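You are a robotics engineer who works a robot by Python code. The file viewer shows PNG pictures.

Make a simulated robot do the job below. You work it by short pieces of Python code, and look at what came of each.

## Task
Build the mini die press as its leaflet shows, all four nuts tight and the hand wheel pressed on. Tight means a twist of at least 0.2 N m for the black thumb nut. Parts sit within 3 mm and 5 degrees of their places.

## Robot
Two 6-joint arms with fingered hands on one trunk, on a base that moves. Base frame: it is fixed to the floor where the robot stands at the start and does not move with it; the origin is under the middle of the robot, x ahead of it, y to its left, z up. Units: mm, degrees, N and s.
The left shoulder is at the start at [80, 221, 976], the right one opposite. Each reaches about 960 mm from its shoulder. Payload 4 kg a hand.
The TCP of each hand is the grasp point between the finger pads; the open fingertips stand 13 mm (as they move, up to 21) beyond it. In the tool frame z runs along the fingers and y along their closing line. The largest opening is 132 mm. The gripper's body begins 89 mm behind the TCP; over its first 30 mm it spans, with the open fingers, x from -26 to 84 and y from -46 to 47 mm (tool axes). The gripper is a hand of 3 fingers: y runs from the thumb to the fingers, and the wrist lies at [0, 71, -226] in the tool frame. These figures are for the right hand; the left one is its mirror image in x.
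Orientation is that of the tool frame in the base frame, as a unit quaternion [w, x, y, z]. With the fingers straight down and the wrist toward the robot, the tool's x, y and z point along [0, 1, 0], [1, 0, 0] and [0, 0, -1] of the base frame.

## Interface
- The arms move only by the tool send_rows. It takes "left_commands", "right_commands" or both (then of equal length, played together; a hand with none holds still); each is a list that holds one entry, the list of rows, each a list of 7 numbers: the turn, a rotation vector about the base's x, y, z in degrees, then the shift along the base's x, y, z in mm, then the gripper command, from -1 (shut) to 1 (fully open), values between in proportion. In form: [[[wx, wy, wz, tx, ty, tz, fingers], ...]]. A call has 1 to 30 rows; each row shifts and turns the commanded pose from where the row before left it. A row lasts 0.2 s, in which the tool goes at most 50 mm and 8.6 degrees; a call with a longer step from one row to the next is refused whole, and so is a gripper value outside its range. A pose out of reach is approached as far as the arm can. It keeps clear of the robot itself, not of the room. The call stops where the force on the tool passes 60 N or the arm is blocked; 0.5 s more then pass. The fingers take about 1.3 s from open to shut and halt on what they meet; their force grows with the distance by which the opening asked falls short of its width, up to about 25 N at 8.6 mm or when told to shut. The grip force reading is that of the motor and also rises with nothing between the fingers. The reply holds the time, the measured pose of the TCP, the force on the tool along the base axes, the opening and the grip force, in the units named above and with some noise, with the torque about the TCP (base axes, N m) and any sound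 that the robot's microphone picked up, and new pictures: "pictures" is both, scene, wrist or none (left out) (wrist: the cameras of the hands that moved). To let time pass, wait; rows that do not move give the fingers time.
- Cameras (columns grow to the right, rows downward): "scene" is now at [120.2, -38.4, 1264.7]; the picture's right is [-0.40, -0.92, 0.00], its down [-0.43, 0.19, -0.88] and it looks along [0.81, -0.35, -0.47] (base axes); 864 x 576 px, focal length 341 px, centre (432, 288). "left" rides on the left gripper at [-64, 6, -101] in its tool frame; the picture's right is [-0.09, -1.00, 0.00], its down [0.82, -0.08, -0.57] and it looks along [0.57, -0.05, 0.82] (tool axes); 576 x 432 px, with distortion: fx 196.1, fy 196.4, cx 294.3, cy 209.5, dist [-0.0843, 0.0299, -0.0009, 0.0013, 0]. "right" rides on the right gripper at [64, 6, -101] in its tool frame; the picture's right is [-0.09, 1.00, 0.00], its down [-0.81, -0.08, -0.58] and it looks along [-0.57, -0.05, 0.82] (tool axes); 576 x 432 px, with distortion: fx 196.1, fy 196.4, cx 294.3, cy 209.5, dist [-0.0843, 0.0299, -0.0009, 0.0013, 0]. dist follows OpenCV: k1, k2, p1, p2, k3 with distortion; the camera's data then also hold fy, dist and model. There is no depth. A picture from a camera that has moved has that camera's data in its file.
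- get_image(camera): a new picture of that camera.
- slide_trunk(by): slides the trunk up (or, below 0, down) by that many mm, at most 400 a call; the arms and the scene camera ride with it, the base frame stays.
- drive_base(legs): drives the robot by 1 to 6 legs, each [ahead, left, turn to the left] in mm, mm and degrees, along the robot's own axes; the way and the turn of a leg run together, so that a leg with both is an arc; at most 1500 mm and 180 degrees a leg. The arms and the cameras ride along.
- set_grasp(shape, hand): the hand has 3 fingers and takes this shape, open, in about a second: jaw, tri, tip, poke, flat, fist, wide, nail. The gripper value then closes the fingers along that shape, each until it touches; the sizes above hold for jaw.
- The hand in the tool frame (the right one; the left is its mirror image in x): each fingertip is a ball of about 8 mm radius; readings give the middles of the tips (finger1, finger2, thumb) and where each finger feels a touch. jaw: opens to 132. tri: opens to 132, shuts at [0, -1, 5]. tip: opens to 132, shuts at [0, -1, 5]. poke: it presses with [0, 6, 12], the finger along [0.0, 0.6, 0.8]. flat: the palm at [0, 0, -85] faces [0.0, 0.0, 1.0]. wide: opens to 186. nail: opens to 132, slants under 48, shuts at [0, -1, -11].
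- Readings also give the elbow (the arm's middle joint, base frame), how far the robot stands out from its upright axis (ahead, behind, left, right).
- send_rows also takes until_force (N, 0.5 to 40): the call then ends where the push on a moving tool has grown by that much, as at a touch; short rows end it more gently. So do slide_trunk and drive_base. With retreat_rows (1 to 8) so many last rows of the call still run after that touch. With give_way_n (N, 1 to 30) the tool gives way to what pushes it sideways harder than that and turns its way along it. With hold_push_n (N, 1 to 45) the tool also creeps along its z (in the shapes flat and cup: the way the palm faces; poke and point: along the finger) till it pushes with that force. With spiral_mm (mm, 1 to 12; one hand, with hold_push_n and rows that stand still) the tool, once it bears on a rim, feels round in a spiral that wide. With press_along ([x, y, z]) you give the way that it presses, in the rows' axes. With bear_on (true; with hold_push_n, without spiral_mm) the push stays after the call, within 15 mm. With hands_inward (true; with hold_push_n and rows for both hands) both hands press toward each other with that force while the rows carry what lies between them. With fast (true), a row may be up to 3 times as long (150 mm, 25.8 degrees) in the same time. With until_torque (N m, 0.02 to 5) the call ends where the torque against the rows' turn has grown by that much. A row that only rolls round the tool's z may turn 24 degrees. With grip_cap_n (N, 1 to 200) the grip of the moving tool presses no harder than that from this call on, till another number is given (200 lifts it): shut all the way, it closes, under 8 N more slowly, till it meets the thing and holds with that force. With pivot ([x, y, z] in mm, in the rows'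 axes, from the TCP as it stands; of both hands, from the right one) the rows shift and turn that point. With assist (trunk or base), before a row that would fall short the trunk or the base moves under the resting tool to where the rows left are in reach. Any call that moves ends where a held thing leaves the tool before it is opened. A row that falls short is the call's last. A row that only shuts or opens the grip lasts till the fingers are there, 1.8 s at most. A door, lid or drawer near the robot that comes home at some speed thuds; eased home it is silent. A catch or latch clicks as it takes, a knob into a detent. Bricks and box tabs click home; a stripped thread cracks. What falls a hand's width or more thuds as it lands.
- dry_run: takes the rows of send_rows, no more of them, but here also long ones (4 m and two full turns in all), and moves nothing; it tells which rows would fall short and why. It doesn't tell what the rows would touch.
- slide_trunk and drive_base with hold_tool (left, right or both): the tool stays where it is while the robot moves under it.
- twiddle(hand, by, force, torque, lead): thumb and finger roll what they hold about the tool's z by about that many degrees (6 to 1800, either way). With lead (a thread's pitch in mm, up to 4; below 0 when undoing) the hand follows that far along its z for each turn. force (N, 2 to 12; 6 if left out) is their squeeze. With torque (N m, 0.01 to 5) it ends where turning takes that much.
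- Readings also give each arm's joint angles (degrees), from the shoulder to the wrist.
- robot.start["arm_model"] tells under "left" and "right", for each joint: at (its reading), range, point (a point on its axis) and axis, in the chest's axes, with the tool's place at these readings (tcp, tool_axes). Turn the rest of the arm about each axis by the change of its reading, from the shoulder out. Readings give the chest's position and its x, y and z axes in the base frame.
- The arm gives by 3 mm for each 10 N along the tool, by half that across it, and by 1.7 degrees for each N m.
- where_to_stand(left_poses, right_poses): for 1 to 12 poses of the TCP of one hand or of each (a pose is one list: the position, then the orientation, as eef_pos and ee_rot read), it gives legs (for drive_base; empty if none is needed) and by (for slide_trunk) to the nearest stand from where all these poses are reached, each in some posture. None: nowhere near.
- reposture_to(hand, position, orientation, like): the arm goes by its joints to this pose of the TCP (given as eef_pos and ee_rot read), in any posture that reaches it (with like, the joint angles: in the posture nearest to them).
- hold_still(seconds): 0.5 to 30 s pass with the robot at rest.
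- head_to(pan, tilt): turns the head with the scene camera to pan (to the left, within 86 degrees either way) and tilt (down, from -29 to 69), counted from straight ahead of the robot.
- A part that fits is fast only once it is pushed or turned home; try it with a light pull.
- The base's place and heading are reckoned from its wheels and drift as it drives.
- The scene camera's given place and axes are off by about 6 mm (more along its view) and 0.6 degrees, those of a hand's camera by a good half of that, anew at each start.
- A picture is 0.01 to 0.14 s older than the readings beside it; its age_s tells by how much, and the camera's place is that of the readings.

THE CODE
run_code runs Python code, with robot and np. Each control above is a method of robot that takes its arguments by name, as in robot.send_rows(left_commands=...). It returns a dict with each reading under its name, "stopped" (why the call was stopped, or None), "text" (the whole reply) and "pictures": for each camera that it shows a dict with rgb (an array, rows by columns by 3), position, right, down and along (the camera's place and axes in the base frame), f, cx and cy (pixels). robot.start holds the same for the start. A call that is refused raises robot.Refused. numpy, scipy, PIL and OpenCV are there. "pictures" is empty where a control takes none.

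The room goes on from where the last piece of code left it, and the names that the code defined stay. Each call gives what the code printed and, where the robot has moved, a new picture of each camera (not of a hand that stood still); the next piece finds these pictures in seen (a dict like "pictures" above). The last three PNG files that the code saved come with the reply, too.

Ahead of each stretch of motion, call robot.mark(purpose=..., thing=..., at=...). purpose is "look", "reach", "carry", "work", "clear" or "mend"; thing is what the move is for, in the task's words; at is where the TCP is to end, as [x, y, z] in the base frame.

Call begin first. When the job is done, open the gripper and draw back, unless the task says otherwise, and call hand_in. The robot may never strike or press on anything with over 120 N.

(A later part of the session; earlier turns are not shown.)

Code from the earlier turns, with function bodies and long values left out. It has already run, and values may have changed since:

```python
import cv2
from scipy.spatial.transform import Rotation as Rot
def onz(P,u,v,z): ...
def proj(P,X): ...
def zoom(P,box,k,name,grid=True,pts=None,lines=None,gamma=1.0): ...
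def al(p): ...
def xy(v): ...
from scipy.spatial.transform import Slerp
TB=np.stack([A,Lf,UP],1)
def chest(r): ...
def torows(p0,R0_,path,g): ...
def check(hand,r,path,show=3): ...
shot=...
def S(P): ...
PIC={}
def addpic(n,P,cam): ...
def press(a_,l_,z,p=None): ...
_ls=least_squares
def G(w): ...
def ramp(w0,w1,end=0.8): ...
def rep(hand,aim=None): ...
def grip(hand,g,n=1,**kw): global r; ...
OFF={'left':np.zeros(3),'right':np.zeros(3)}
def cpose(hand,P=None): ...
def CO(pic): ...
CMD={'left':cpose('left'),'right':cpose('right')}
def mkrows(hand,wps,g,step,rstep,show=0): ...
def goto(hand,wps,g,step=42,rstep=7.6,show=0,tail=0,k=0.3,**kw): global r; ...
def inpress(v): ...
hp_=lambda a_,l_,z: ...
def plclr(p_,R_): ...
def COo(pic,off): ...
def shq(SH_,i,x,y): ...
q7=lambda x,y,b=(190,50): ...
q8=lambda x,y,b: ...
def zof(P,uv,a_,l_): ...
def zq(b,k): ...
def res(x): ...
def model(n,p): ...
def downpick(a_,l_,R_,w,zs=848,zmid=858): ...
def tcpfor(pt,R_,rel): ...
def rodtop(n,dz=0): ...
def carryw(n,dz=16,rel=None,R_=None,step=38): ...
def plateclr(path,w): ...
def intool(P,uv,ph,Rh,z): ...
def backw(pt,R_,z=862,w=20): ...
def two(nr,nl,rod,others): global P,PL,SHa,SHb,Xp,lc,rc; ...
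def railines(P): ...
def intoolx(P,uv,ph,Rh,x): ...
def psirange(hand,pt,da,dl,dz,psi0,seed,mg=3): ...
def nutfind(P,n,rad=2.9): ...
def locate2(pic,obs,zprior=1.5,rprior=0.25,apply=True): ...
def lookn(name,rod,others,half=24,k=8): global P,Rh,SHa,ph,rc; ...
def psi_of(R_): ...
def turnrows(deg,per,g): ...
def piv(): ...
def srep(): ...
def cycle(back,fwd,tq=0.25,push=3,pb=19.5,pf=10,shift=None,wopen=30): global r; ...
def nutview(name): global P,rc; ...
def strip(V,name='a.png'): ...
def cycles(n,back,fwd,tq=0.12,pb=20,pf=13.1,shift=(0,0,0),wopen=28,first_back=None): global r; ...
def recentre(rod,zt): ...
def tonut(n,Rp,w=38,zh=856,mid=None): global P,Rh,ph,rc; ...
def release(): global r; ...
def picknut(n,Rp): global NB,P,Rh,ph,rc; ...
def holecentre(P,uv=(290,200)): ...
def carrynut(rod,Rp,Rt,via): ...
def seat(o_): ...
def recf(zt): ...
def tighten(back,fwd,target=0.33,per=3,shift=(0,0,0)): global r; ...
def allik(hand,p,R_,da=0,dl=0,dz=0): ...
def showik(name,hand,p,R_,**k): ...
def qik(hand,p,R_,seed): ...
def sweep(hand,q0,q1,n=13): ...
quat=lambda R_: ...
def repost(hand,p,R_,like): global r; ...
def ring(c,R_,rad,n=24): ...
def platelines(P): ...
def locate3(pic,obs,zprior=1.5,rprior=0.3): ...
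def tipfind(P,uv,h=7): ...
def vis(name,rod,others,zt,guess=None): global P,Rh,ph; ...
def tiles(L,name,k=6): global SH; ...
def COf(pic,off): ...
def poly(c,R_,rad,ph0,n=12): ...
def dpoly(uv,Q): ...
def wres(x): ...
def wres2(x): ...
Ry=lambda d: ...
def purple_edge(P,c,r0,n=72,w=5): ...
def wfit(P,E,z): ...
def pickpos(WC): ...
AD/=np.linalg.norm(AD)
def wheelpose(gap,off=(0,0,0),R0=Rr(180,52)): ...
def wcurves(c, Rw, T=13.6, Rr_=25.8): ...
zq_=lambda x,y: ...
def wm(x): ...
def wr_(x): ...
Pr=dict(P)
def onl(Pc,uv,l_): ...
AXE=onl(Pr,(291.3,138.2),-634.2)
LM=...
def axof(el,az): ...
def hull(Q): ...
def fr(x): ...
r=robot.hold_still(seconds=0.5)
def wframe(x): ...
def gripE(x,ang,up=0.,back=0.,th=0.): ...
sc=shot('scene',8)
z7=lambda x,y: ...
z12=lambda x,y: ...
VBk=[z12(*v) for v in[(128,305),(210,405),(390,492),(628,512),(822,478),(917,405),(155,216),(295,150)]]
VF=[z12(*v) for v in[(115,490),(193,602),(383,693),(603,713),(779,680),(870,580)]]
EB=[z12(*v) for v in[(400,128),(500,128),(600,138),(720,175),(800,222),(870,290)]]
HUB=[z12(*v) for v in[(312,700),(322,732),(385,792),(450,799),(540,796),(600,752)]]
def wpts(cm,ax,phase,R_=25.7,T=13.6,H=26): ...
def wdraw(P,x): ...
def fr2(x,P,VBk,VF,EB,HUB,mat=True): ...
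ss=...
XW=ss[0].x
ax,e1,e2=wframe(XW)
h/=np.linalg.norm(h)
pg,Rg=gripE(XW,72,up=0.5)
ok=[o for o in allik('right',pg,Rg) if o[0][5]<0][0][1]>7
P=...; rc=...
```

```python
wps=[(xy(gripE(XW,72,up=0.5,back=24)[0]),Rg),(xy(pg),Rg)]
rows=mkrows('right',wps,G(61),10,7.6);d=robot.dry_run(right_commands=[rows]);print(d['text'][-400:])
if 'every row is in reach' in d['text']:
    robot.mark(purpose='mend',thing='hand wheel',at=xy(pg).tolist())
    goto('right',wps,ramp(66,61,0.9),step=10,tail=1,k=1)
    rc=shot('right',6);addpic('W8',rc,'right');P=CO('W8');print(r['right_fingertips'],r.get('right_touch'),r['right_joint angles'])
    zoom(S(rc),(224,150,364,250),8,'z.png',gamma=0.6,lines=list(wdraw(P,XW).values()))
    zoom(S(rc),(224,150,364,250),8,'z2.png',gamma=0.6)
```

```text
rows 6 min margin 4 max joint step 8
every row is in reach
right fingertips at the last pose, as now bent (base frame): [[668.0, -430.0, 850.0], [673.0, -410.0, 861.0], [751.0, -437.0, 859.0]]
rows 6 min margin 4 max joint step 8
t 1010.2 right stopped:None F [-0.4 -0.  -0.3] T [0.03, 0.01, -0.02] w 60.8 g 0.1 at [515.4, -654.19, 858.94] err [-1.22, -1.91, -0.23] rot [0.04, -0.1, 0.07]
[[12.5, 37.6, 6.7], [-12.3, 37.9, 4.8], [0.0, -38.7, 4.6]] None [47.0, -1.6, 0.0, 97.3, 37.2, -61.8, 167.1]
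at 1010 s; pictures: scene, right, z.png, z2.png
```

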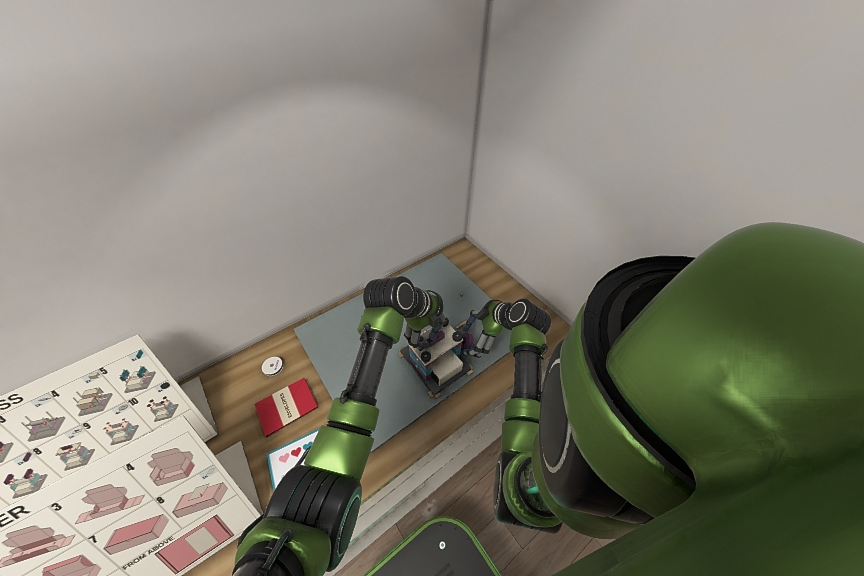

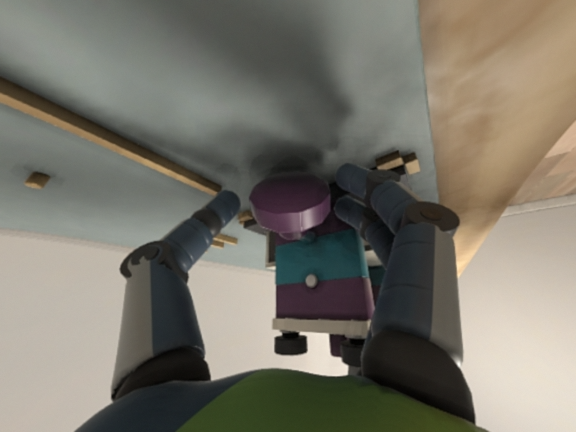

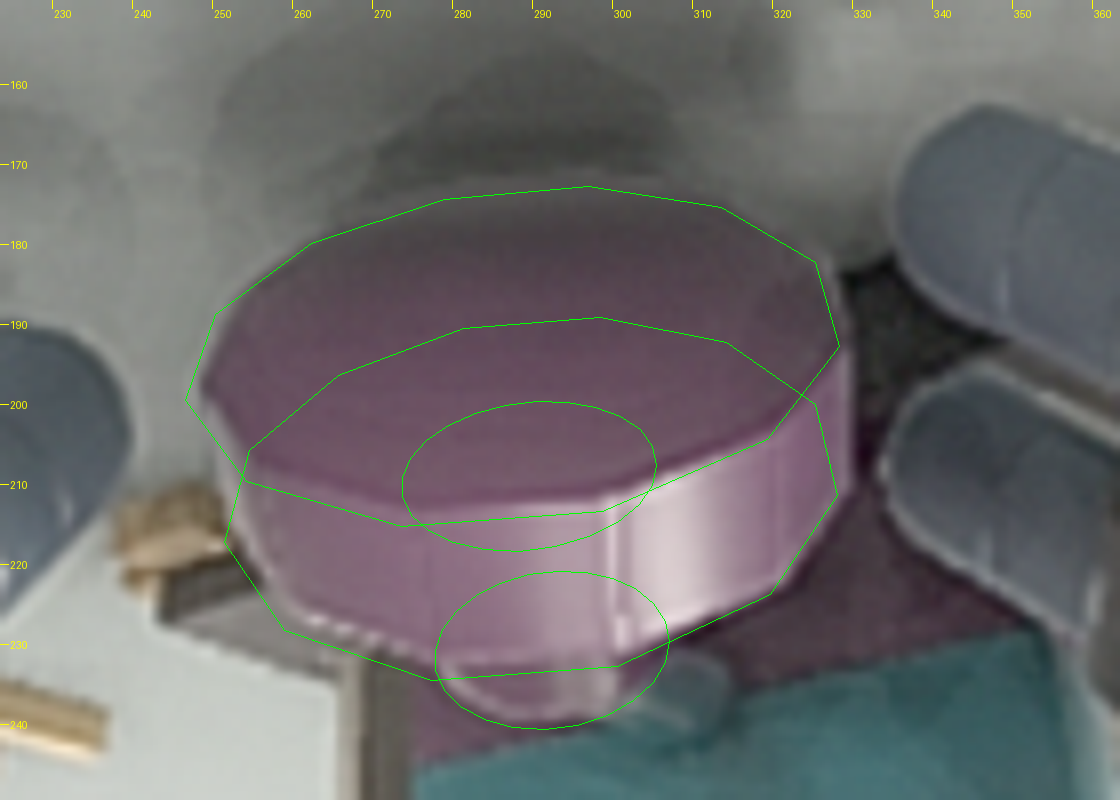

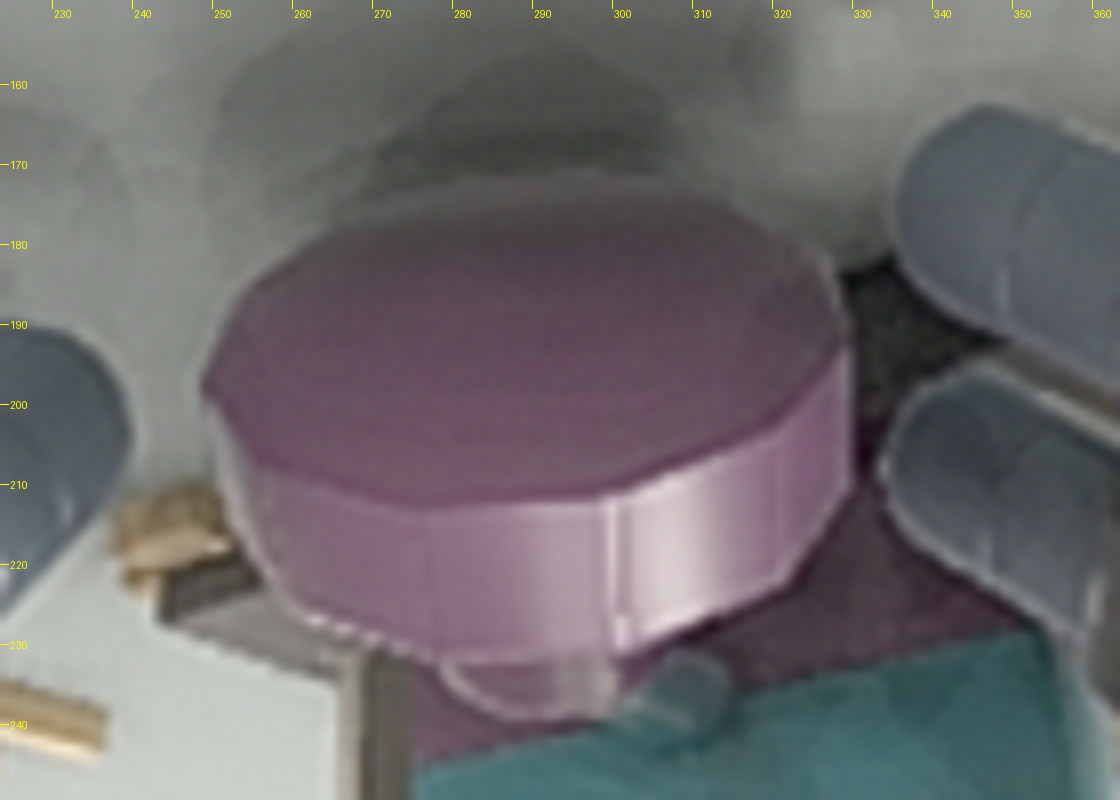

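```python
z8=lambda x,y:np.array((224+x/8-.5,150+y/8-.5))
VBk=[z8(*v) for v in[(201,385),(254,466),(413,510),(612,496),(775,428),(850,335),(828,255),(232,300)]]
VF=[z8(*v) for v in[(296,617),(440,665),(622,652),(785,580),(853,485)]]
EB=[z8(*v) for v in[(330,228),(460,182),(600,170),(720,192)]]
HUB=[z8(*v) for v in[(441,675),(470,700),(520,720),(570,719),(610,712)]]
so=_ls(fr2,XW,args=(P,VBk,VF,EB,HUB,False),loss='soft_l1');X2=so.x;print(X2.round(1),so.cost)
ph,Rh=cpose('right',rc)
def intoolw(x,ph,Rh): ax,e1,e2=wframe(x);return Rh.T@(xy(x[:3])-ph),Rh.T@xy(ax)
print([v.round(3).tolist() for v in intoolw(X2,ph,Rh)])
print([v.round(3).tolist() for v in intoolw(XW,ph,Rh)])
def ballout(c,rad,Pc):
    d=c-Pc['position'];d/=np.linalg.norm(d);u=np.cross(d,[0,0,1.]);u/=np.linalg.norm(u);v=np.cross(d,u);return proj(Pc,[c+rad*(u*np.cos(t)+v*np.sin(t)) for t in np.linspace(0,6.3,30)])
zoom(S(rc),(214,150,374,250),7,'z.png',gamma=0.6,lines=list(wdraw(P,X2).values())[:3]+[ballout(ph+Rh@t,8,P) for t in np.array(r['right_fingertips'])])
```

```text
[ 516.5 -649.8  853.9   29.    31.3   27.7   25.6   13.7   26.7] 6.358586103275432
[[-1.34, 1.511, 6.496], [-1.0, -0.002, -0.002]]
[[-2.091, 0.478, 5.992], [-1.0, -0.002, 0.002]]
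at 1010 s; pictures: z.png
```

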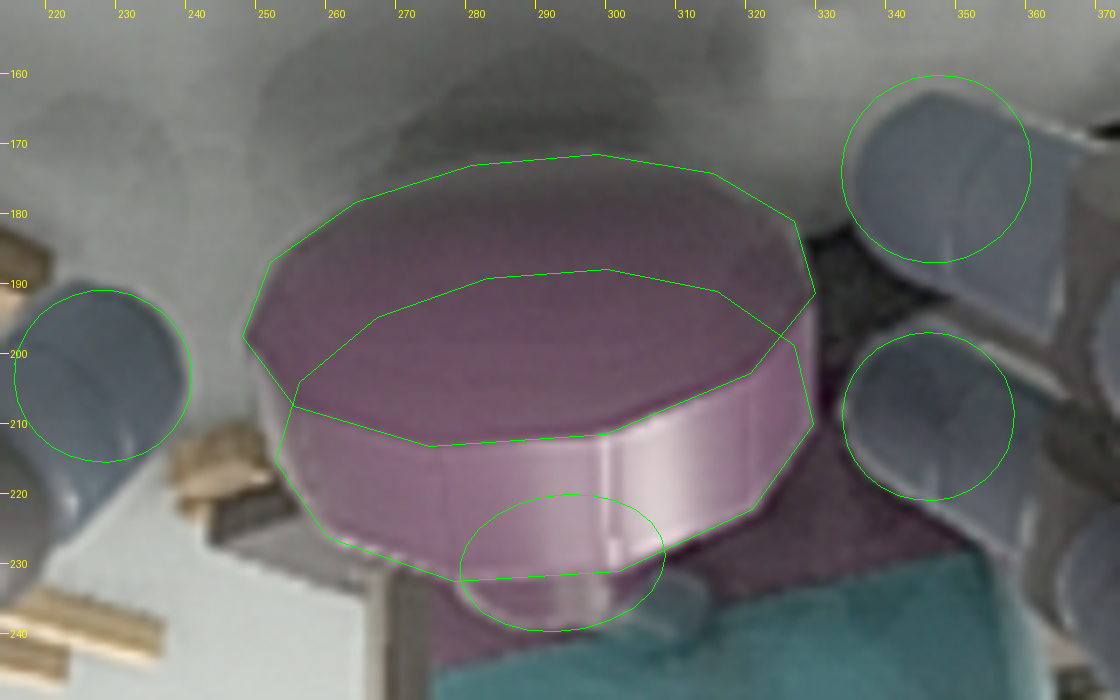

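```python
P_ref,E_ref=P,None
rc_ref=rc
dv=Rh@np.array([-1.8,0.9,1.8]);p_,R_=cpose('right')
r=robot.send_rows(right_commands=[[[0,0,0,*map(float,dv),G(57)],[0,0,0,0,0,0,G(57)]]]);rep('right');CMD['right']=cpose('right')
rc=shot('right',6);addpic('W9',rc,'right');P=CO('W9');ph,Rh=cpose('right',rc);print(r['right_fingertips'],r.get('right_touch'))
def gray(P): 
    g=P['rgb'].astype(np.float32);return np.ascontiguousarray(cv2.GaussianBlur(g[...,0]+g[...,2]-1.6*g[...,1],(0,0),0.8))
def track(Pa,Pb,pts,h=7,s=9):
    A_,B_=gray(Pa),gray(Pb);out=[]
    for u,v in pts:
        u0,v0=int(round(u)),int(round(v));m=cv2.matchTemplate(B_[v0-h-s:v0+h+s+1,u0-h-s:u0+h+s+1],A_[v0-h:v0+h+1,u0-h:u0+h+1],cv2.TM_CCOEFF_NORMED)
        j,i=np.unravel_index(m.argmax(),m.shape);pb=lambda a,b,c:0.5*(a-c)/(a-2*b+c)
        out.append([i-s+(pb(*m[j,i-1:i+2]) if 0<i<2*s else 0),j-s+(pb(*m[j-1:j+2,i]) if 0<j<2*s else 0),m.max()])
    return np.array(out)
T_=track(rc_ref,rc,VBk+VF);print(T_.round(1))
zoom(S(rc),(224,150,364,250),8,'z.png',gamma=0.6,lines=list(wdraw(P,X2).values())[:3])
print([v.round(2).tolist() for v in intoolw(X2,ph,Rh)])
```

```text
t 1010.8 right stopped:None F [ 0.1 -0.8  0.3] T [0.02, -0.01, 0.0] w 54.7 g 0.0 at [516.05, -650.38, 859.24]
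[[11.2, 36.1, 5.2], [-12.5, 36.4, 4.5], [0.0, -35.2, 4.9]] None
[[-1.9  9.   0.8]
 [-2.4 -7.7  1. ]
 [-2.7 -1.8  1. ]
 [-2.9 -1.9  1. ]
 [-2.3 -2.2  1. ]
 [-2.1 -0.5  1. ]
 [-2.9 -1.8  1. ]
 [-3.9 -1.7  1. ]
 [-2.7 -1.4  1. ]
 [-1.8 -0.8  1. ]
 [-2.1 -1.8  1. ]
 [-1.5 -1.7  1. ]
 [-2.2 -1.   1. ]]
[[1.95, 0.06, 5.06], [-1.0, -0.0, -0.0]]
at 1011 s; pictures: scene, right, z.png
```

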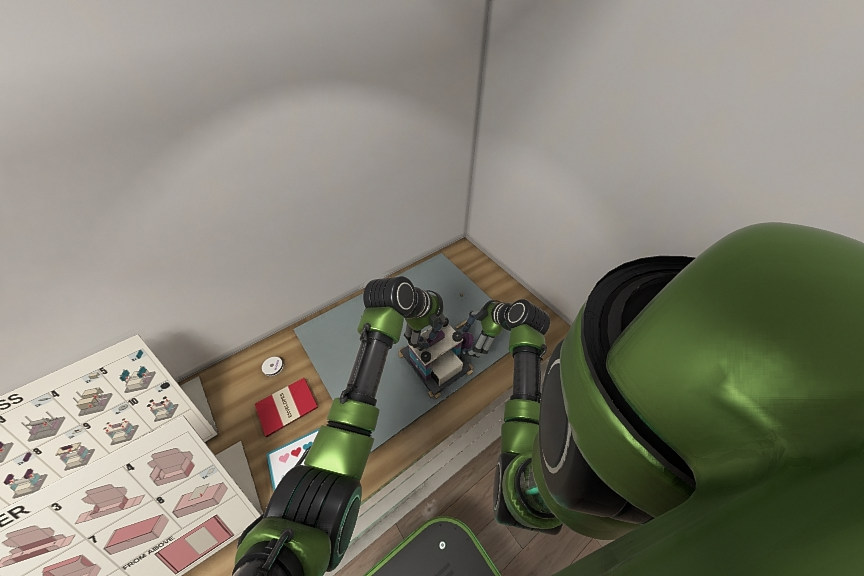

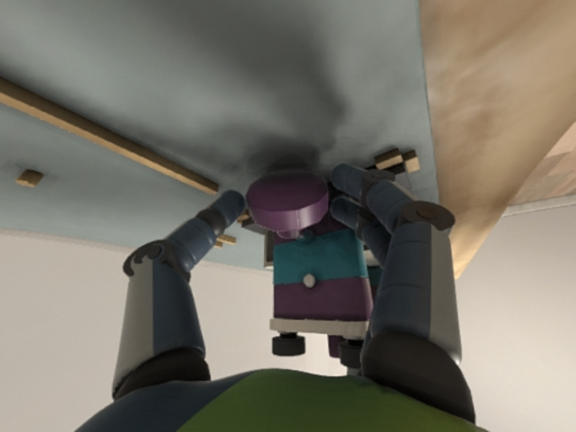

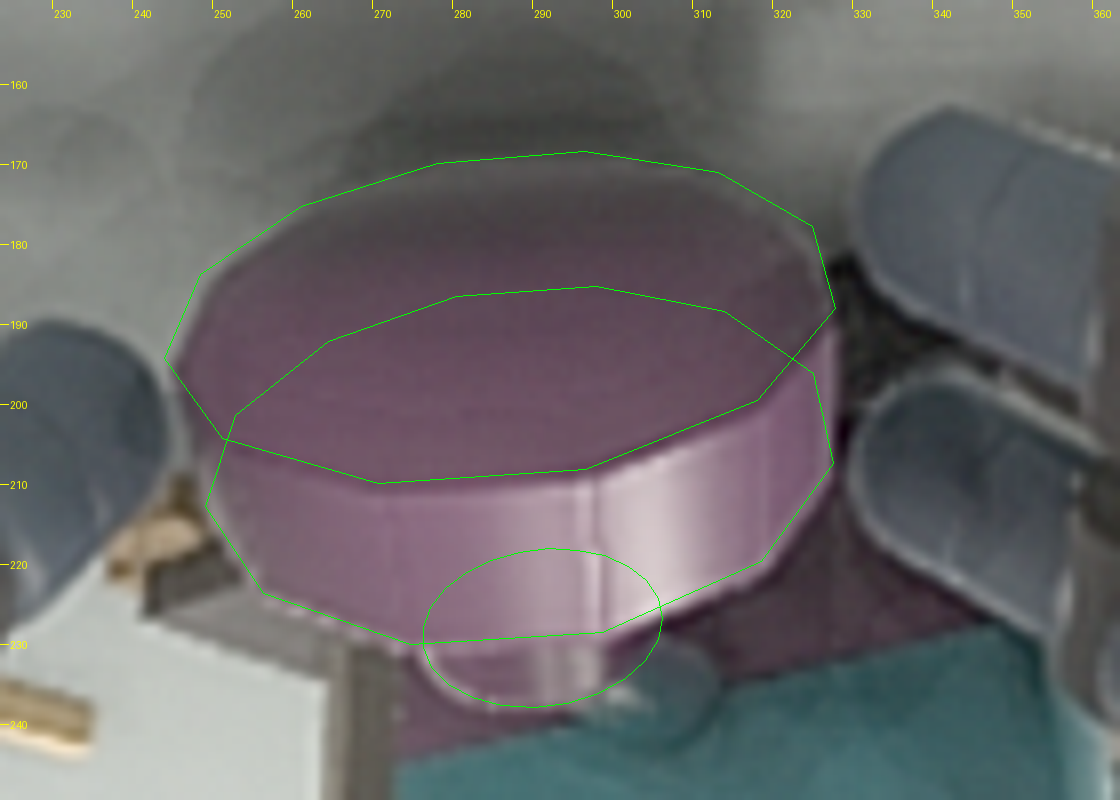

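```python
grip('right',G(43),2,grip_cap_n=6);print(r.get('right_touch'))
rc=shot('right',3);addpic('W10',rc,'right');P=CO('W10');ph,Rh=cpose('right',rc)
zoom(S(rc),(224,150,364,250),8,'z.png',gamma=0.6)
```

```text
t 1011.7 right stopped:None F [0.5 0.6 0.6] T [-0.01, 0.04, -0.03] w 47.9 g 5.7 at [516.16, -650.42, 859.04]
  > right_touch: [[6.1, 27.4, 5.1], [-8.2, 27.1, 5.9], [0.1, -23.9, 4.0]]
  tips [[11.7, 30.2, 5.2], [-11.6, 31.9, 4.8], [-0.1, -30.9, 2.2]]
[[6.1, 27.4, 5.1], [-8.2, 27.1, 5.9], [0.1, -23.9, 4.0]]
at 1012 s; pictures: scene, right, z.png
```

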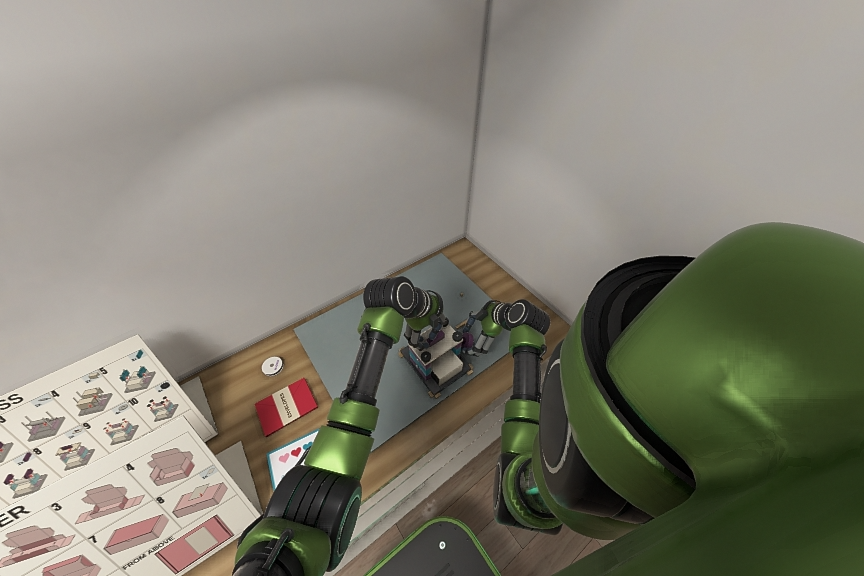

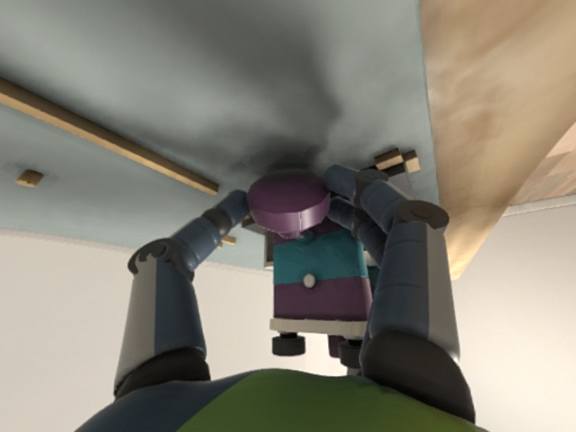

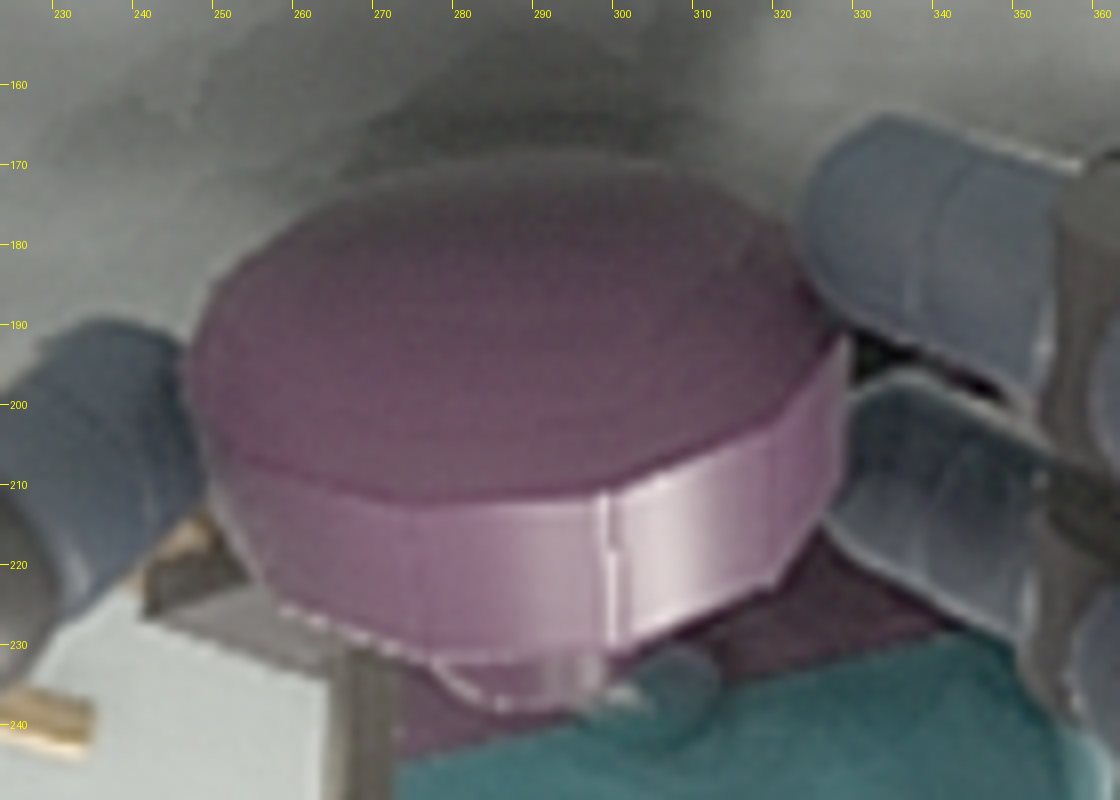

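```python
def fr3(x,P,VBk,VF,EB,HUB):
    Q=wdraw(P,x);o=[]
    for V,k in((VBk,'back'),(VF,'front')):
        for v in V:o+=list((Q[k][np.linalg.norm(Q[k]-v,axis=1).argmin()]-v)/0.5)
    o+=[dpoly(v,Q['back'])/1.0 for v in EB]+[dpoly(v,hull(np.r_[Q['hub'],Q['root']]))/0.5 for v in HUB]
    return np.array(o+[(x[6]-26.3)/0.05,(x[7]-14.0)/0.3,(x[8]-27)/0.7])
VBk=[z8(*v) for v in[(184,372),(240,458),(403,508),(605,493),(772,424),(847,335),(218,285)]]
VF=[z8(*v) for v in[(280,610),(428,660),(614,650),(778,578),(845,480)]]
EB=[z8(*v) for v in[(315,210),(450,160),(590,148),(715,175)]]
HUB=[z8(*v) for v in[(432,665),(462,694),(505,711),(560,711),(600,700)]]
so=_ls(fr3,X2,args=(P,VBk,VF,EB,HUB),loss='soft_l1');X3=so.x;print(X3.round(1),so.cost)
print([v.round(3).tolist() for v in intoolw(X3,ph,Rh)],'hub',(X3[:3]+X3[8]*axof(X3[3],X3[4])).round(1))
zoom(S(rc),(224,150,364,250),8,'z.png',gamma=0.6,lines=list(wdraw(P,X3).values())[:3]+[proj(P,[xy(AXE+[5*np.cos(t),dl,5*np.sin(t)]) for t in np.linspace(0,6.3,20)]) for dl in(0,28)],pts=proj(P,[xy(v) for v in LM.values()]))
zoom(S(rc),(234,130,434,370),4,'z2.png',gamma=0.6,pts=proj(P,[xy(v) for v in list(LM.values())+[onl(CO('W6'),(294.3,240.7),-606)]]))
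```

```text
[ 518.3 -646.   852.6   27.7   32.4   27.9   26.3   14.    27.6] 7.010009170086805
[[-1.172, 0.681, 8.02], [-1.0, -0.02, 0.022]] hub [ 531.4 -625.4  865.4]
at 1012 s; pictures: z.png, z2.png
```

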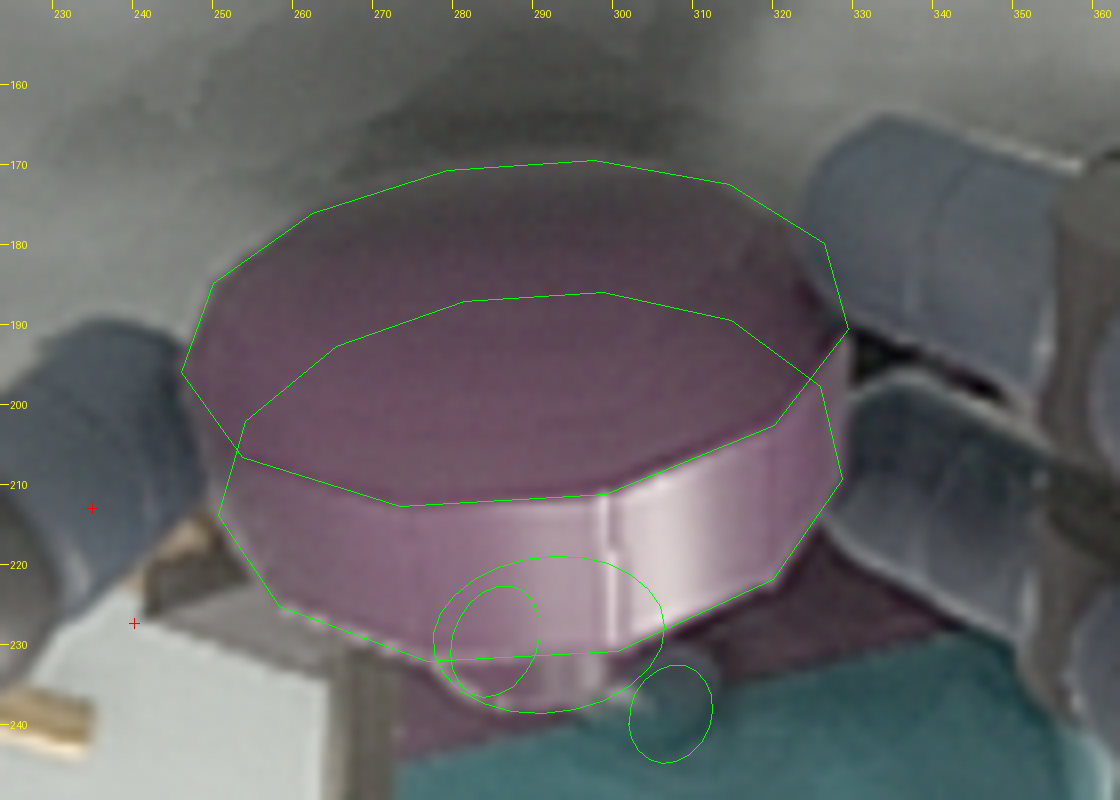

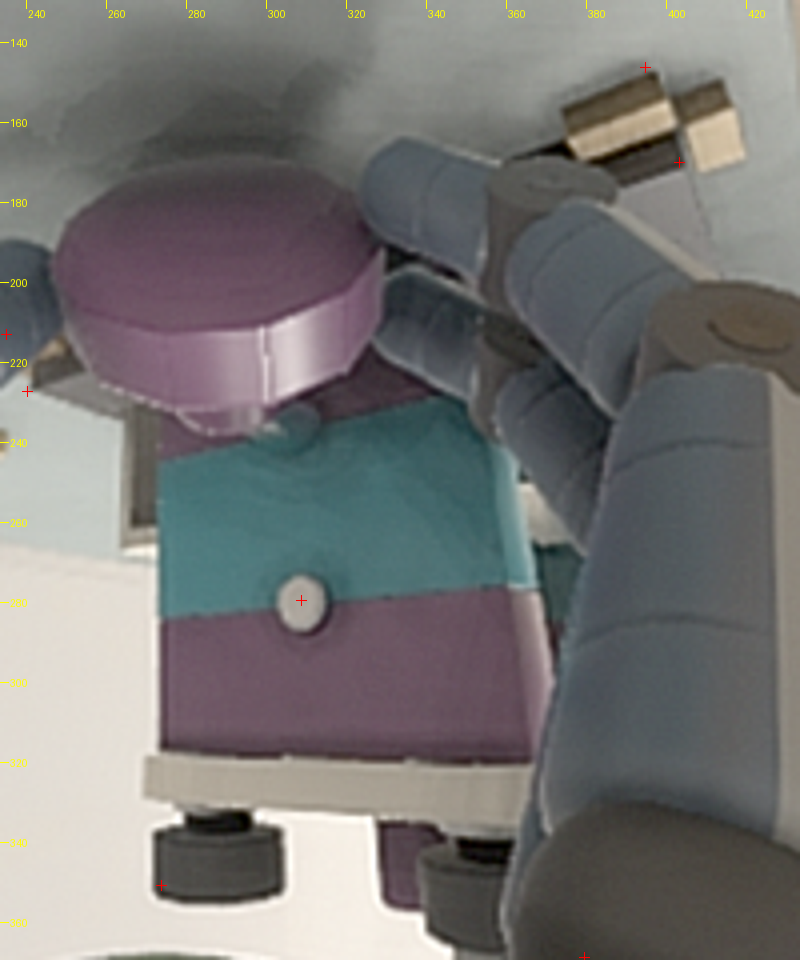

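```python
Cw_t,ax_t=intoolw(X3,ph,Rh);Hub_t=Cw_t+X3[8]*ax_t
ax_,e1_,e2_=wframe(X3);Rw_t=Rh.T@TB@np.c_[e1_,e2_,ax_]@Rot.from_rotvec([0,0,np.radians(X3[5])]).as_matrix()
p_,R_=cpose('right');CMD['right']=(p_,R_);h0=p_+R_@Hub_t
Rins=TB@np.c_[-AD,np.cross([0,0,-1.],-AD),[0,0,-1.]]
v=Rins@ax_t;w=np.cross(v,xy(AD));Rins=Rot.from_rotvec(w*0.5).as_matrix()@Rins
h1=xy([AXE[0]+0.1,-642.5,al(h0)[2]+0.8]);sl=Slerp([0,1],Rot.from_matrix([R_,Rins]));print(np.degrees(Rot.from_matrix(Rins@R_.T).magnitude()),al(h0))
path=[]
for ft,fr_ in zip([.18,.38,.57,.73,.86,.95,1,1],[.07,.19,.34,.5,.66,.82,.95,1]):
    Rk=sl(fr_).as_matrix();hk=h0+(h1-h0)*ft;hk[2]=h0[2]+(h1[2]-h0[2])*fr_**2;path.append((hk-Rk@Hub_t,Rk))
check('right',r,path,2)
rows=torows(p_,R_,path,[G(43)]*len(path))+[[0,0,0,0,0,0,G(43)]]
robot.mark(purpose='mend',thing='hand wheel',at=path[-1][0].tolist())
r=robot.send_rows(right_commands=[rows]);rep('right',path[-1]);CMD['right']=cpose('right');print(r['right_fingertips'])
rc=shot('right',3);addpic('W11',rc,'right');P=CO('W11');ph,Rh=cpose('right',rc)
def inhandcurves(ph,Rh):
    c=ph+Rh@Cw_t;Rw_=Rh@Rw_t;z=Rw_[:,2];return [poly(c-7*z,Rw_,26.3,0),poly(c+7*z,Rw_,26.3,0),np.array(ring(c+27.6*z,Rw_,10.8))]
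zoom(S(rc),(214,150,374,290),7,'z.png',gamma=0.6,lines=[proj(P,v) for v in inhandcurves(ph,Rh)]+[proj(P,[xy(AXE+[5*np.cos(t),dl,5*np.sin(t)]) for t in np.linspace(0,6.3,20)]) for dl in(0,28)],pts=proj(P,[xy(v) for v in LM.values()]))
```

```text
43.02074949240018 [ 531.4 -625.4  865.4]
0 tcp [ 517. -654.  860.] q [ 46.  -1.  97.  37. -62. 165.] elb [ 163. -454. 1060.] wr [ 399. -705. 1059.] e0
2 tcp [ 521. -663.  864.] q [ 44.   1.  97.  34. -66. 158.] elb [ 174. -462. 1062.] wr [ 418. -704. 1073.] e0
4 tcp [ 526. -669.  869.] q [ 41.   3.  98.  30. -69. 149.] elb [ 183. -467. 1063.] wr [ 440. -695. 1088.] e0
6 tcp [ 531. -672.  874.] q [ 38.   4.  98.  26. -71. 141.] elb [ 189. -468. 1064.] wr [ 458. -679. 1099.] e0
7 tcp [ 532. -671.  874.] q [ 37.   4.  99.  25. -71. 140.] elb [ 189. -467. 1064.] wr [ 461. -675. 1100.] e0
rows 8 min margin 7 max joint step 4
t 1013.7 right stopped:None F [ 0.8 -0.7 -0.7] T [0.02, -0.03, -0.01] w 47.2 g 6.1 at [533.42, -671.4, 874.86] err [1.87, -0.08, 0.38] rot [0.12, 0.01, -0.26]
  > right_touch: [[6.3, 26.0, 5.4], [-8.3, 27.2, 5.7], [0.0, -23.1, 4.2]]
[[11.7, 30.2, 5.2], [-11.6, 31.9, 4.8], [-0.1, -30.9, 2.2]]
at 1014 s; pictures: scene, right, z.png
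```

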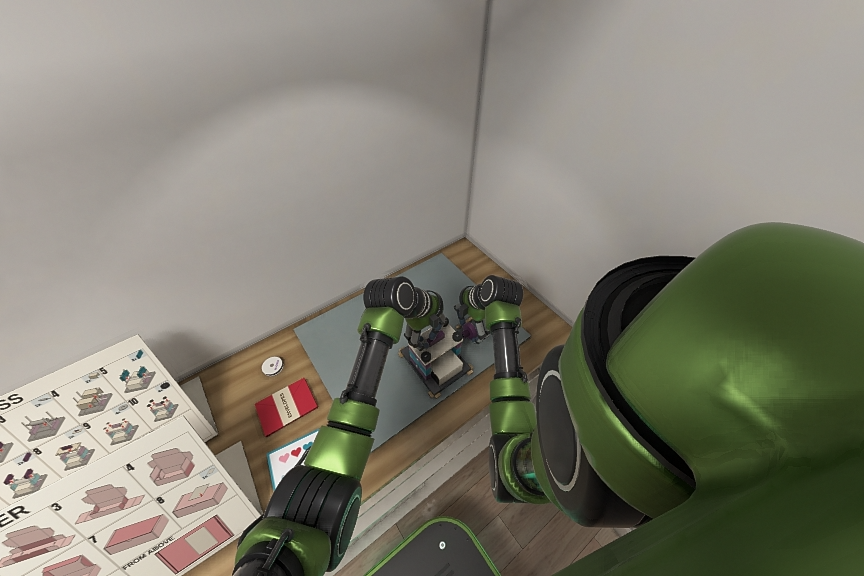

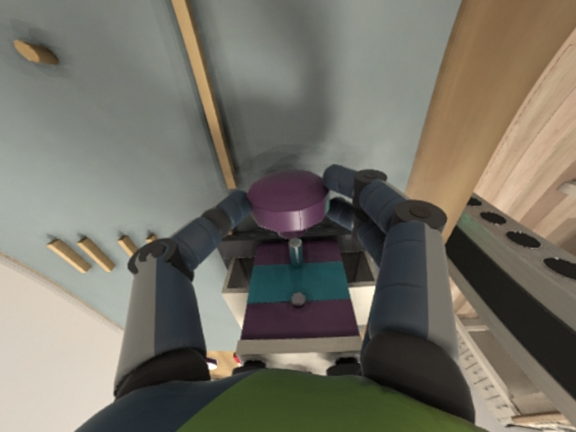

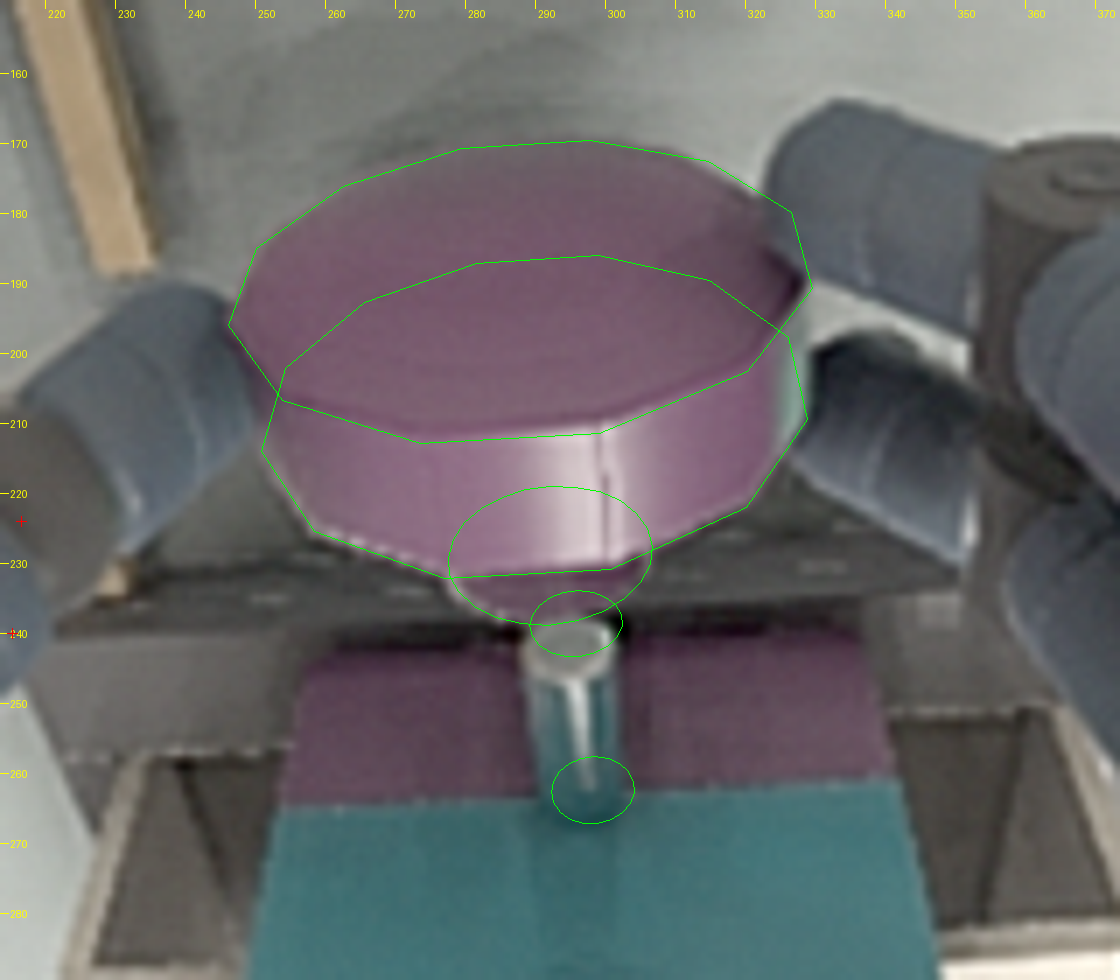

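```python
rc=shot('right',8);addpic('W11',rc,'right');P=CO('W11')
zoom(S(rc),(214,215,384,365),7,'z.png',gamma=0.55)
zoom(S(rc),(268,215,322,275),16,'z2.png',gamma=0.55)
zoom(S(PIC['W6'][0]),(240,170,350,300),8,'z3.png',gamma=0.55)
```

```text
at 1014 s; pictures: z.png, z2.png, z3.png
```

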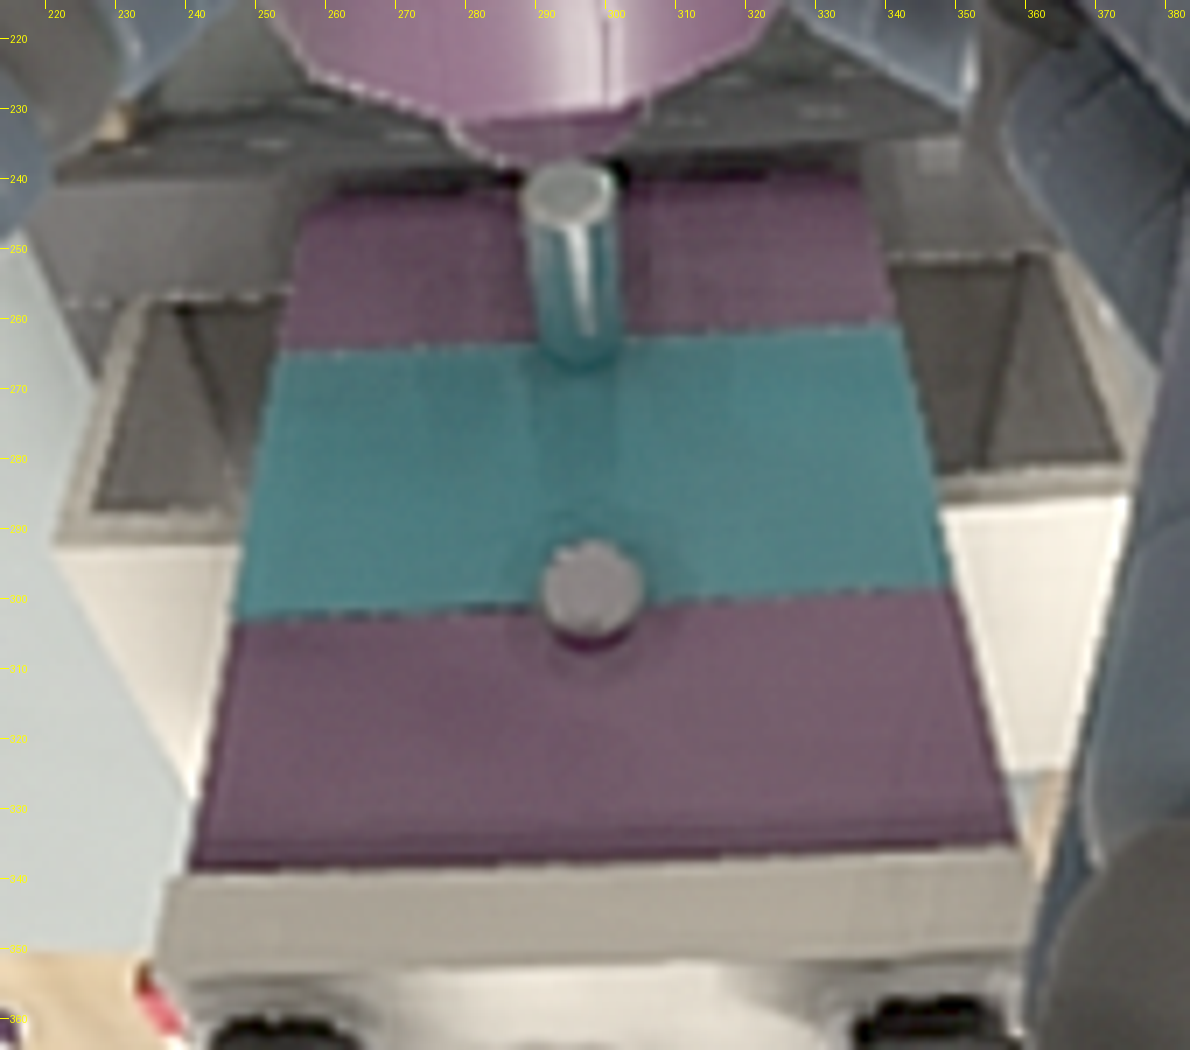

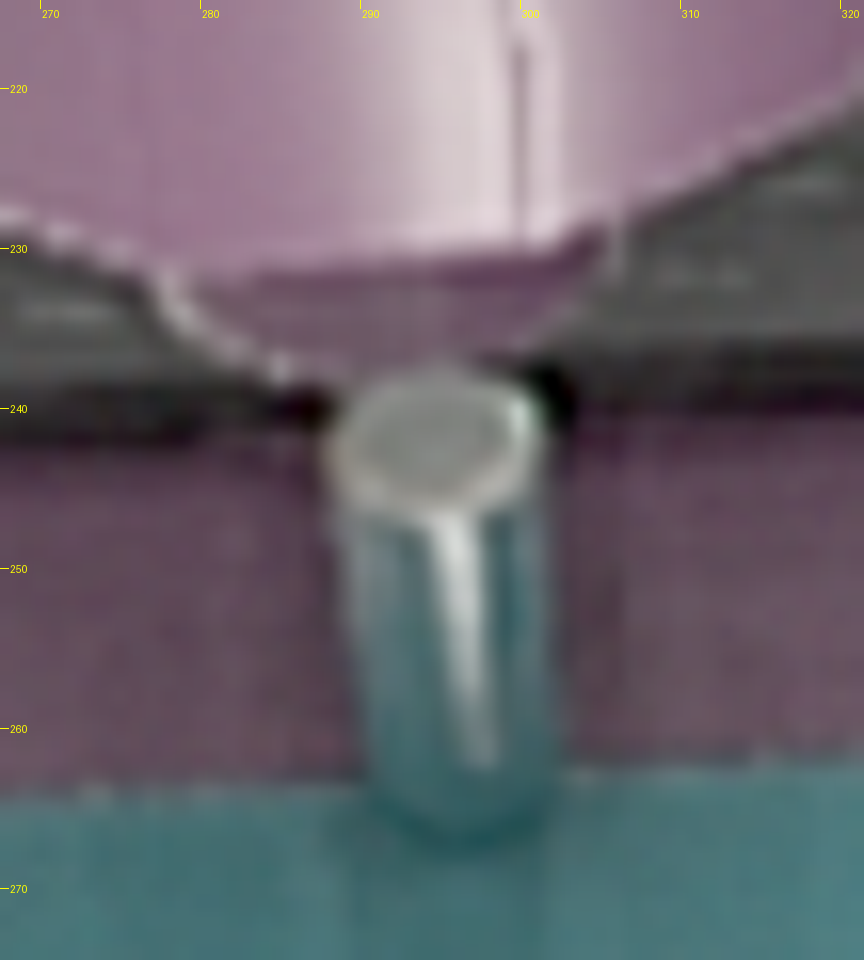

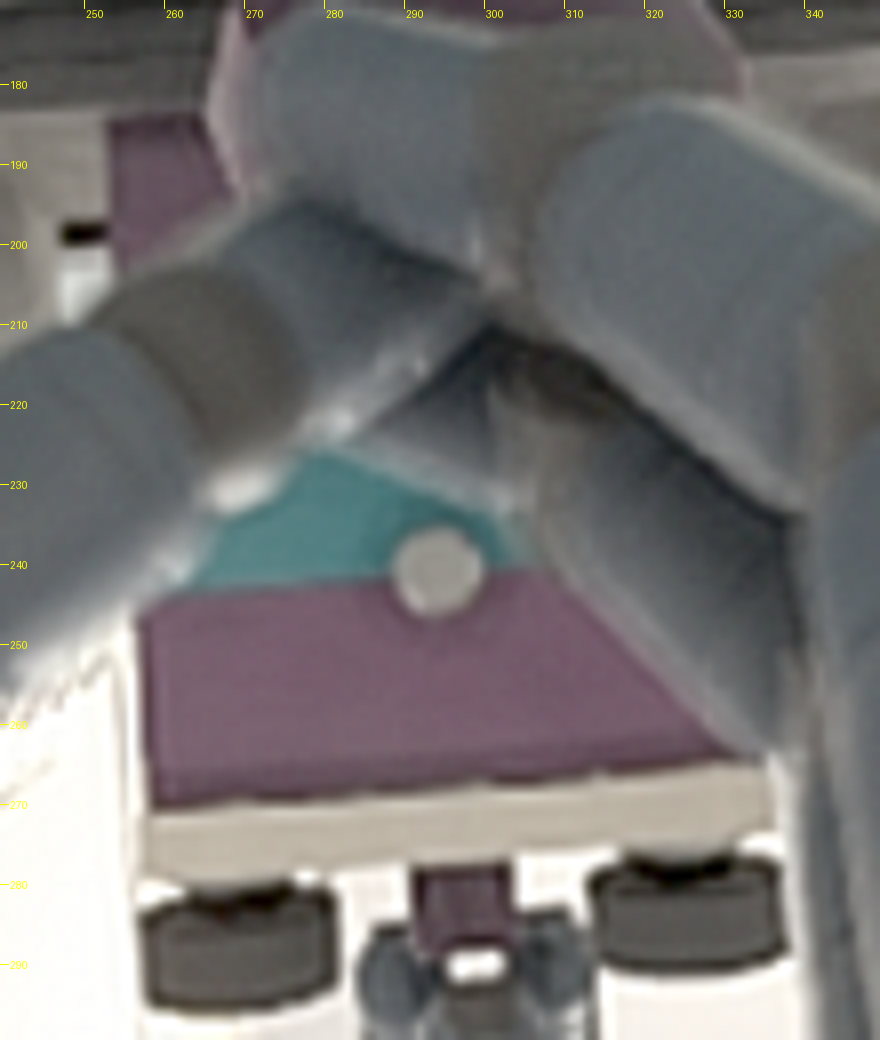

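```python
z7b=lambda x,y:np.array((214+x/7-.5,215+y/7-.5));z16=lambda x,y:np.array((268+x/16-.5,215+y/16-.5))
# block width and boundary height from the earlier square-on picture
b0=[onl(Pr,uv,-606+s*0.4) for uv,s in(((255.4,152.2),1),((331.0,145.2),-1))];print(np.round(b0,1),np.linalg.norm(b0[0]-b0[1]))
Bc=(b0[0]+b0[1])/2;eA=np.array([AD[1],-AD[0],0])
OB_=[z7b(278,353),z7b(901,324),z7b(231,623),z7b(953,589)]
ph,Rh=cpose('right',rc)
def camt(P,ph,t):
    Q=dict(P);dR=Rot.from_rotvec(np.radians(TB@t[3:6])).as_matrix();Q['position']=ph+xy(t[:3])+dR@(P['position']-ph)
    for k in('right','down','along'):Q[k]=dR@P[k]
    return Q,ph+xy(t[:3]),dR
for Wd in(38.0,np.linalg.norm(b0[0]-b0[1])/2):
    def fb(t):
        Q=camt(P,ph,t)[0];X=[Bc+Wd*eA,Bc-Wd*eA,Bc+Wd*eA+[0,0,t[6]],Bc-Wd*eA+[0,0,t[6]]]
        return np.r_[(proj(Q,[xy(v) for v in X])-OB_).ravel()/0.3,t[:3]/4,t[3:6]/0.4,(t[6]-34)/3]
    so=_ls(fb,[0,0,0,0,0,0,34.]);Q,ph2,dR=camt(P,ph,so.x);print('Wd',Wd,so.x.round(2).tolist(),(so.fun[:8]*0.3).round(1))
    print(' root (top of shaft at the face)',onl(Q,z16(468,848),-606).round(1),'upper roller end',onl(Q,z7b(590,590),-607.5).round(1))
    for za in(869,870): print(' axle end if z',za,al(onz(Q,*z16(436,436),za)).round(1))
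    print(' hub',al(ph2+dR@Rh@Hub_t).round(1),'axis',np.round(al(dR@Rh@ax_t),3).tolist())
```

```text
[[ 568.3 -605.6  867.9]
 [ 492.2 -606.4  868. ]] 76.13461236963076
Wd 38.0 [-1.55, -3.06, 0.18, 0.34, -0.51, 0.18, 34.48] [ 0.3  0.4 -0.7 -0.2 -0.3 -0.3  0.6  0.1]
 root (top of shaft at the face) [ 530.5 -606.   872.4] upper roller end [ 529.9 -607.5  901.2]
 axle end if z 869 [ 530.2 -633.4  869. ]
 axle end if z 870 [ 530.1 -634.5  870. ]
 hub [ 531.3 -645.6  867. ] axis [0.001, 1.0, -0.003]
Wd 38.06730618481538 [-1.56, -3.29, 0.36, 0.35, -0.51, 0.18, 34.54] [ 0.3  0.4 -0.7 -0.2 -0.3 -0.3  0.6  0.1]
 root (top of shaft at the face) [ 530.5 -606.   872.4] upper roller end [ 529.9 -607.5  901.2]
 axle end if z 869 [ 530.2 -633.5  869. ]
 axle end if z 870 [ 530.1 -634.5  870. ]
 hub [ 531.2 -645.8  867.1] axis [0.001, 1.0, -0.003]
at 1014 s; pictures: none, as the robot has not moved
```

```python
AXE=np.array([530.3,-632.5,868.1])
d_=xy(so.x[:3]);OFF['right']=OFF['right']+d_;CMD['right']=cpose('right');DZ2=so.x[6];WD=Wd
lc=shot('left',4);addpic('LW4',lc,'left');PL=CO('LW4')
X_=[press(27.9,48.8,952.7),press(27.9,-48.8,952.7)];uv=[tipfind(lc,proj(PL,xy(v))[0]) for v in X_];print(uv)
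PL,phl,Rhl=locate3('LW4',list(zip(X_,uv)),zprior=3,rprior=0.3)
for t in r['left_fingertips']: print(inpress(al(phl+Rhl@t)))
zoom(S(lc),(230,100,440,250),5,'z.png',gamma=0.7,lines=[proj(PL,[xy(press(sa*7,sl*24.5,956.5)) for sa,sl in((1,1),(1,-1),(-1,-1),(-1,1),(1,1))])])
```

```text
[array([261.8, 142. ]), array([409.3, 155.5])]
locate3 LW4 d [-0.52, -1.19, -0.07] rot [0.08, 0.0, 0.65] OFF [-0.37, -5.48, 0.4] res [0.0, 0.2, 0.0, -0.2]
[  9.6  37.9 968. ]
[-13.3  38.7 968.7]
[ -1.7  11.6 970.8]
at 1014 s; pictures: z.png
```

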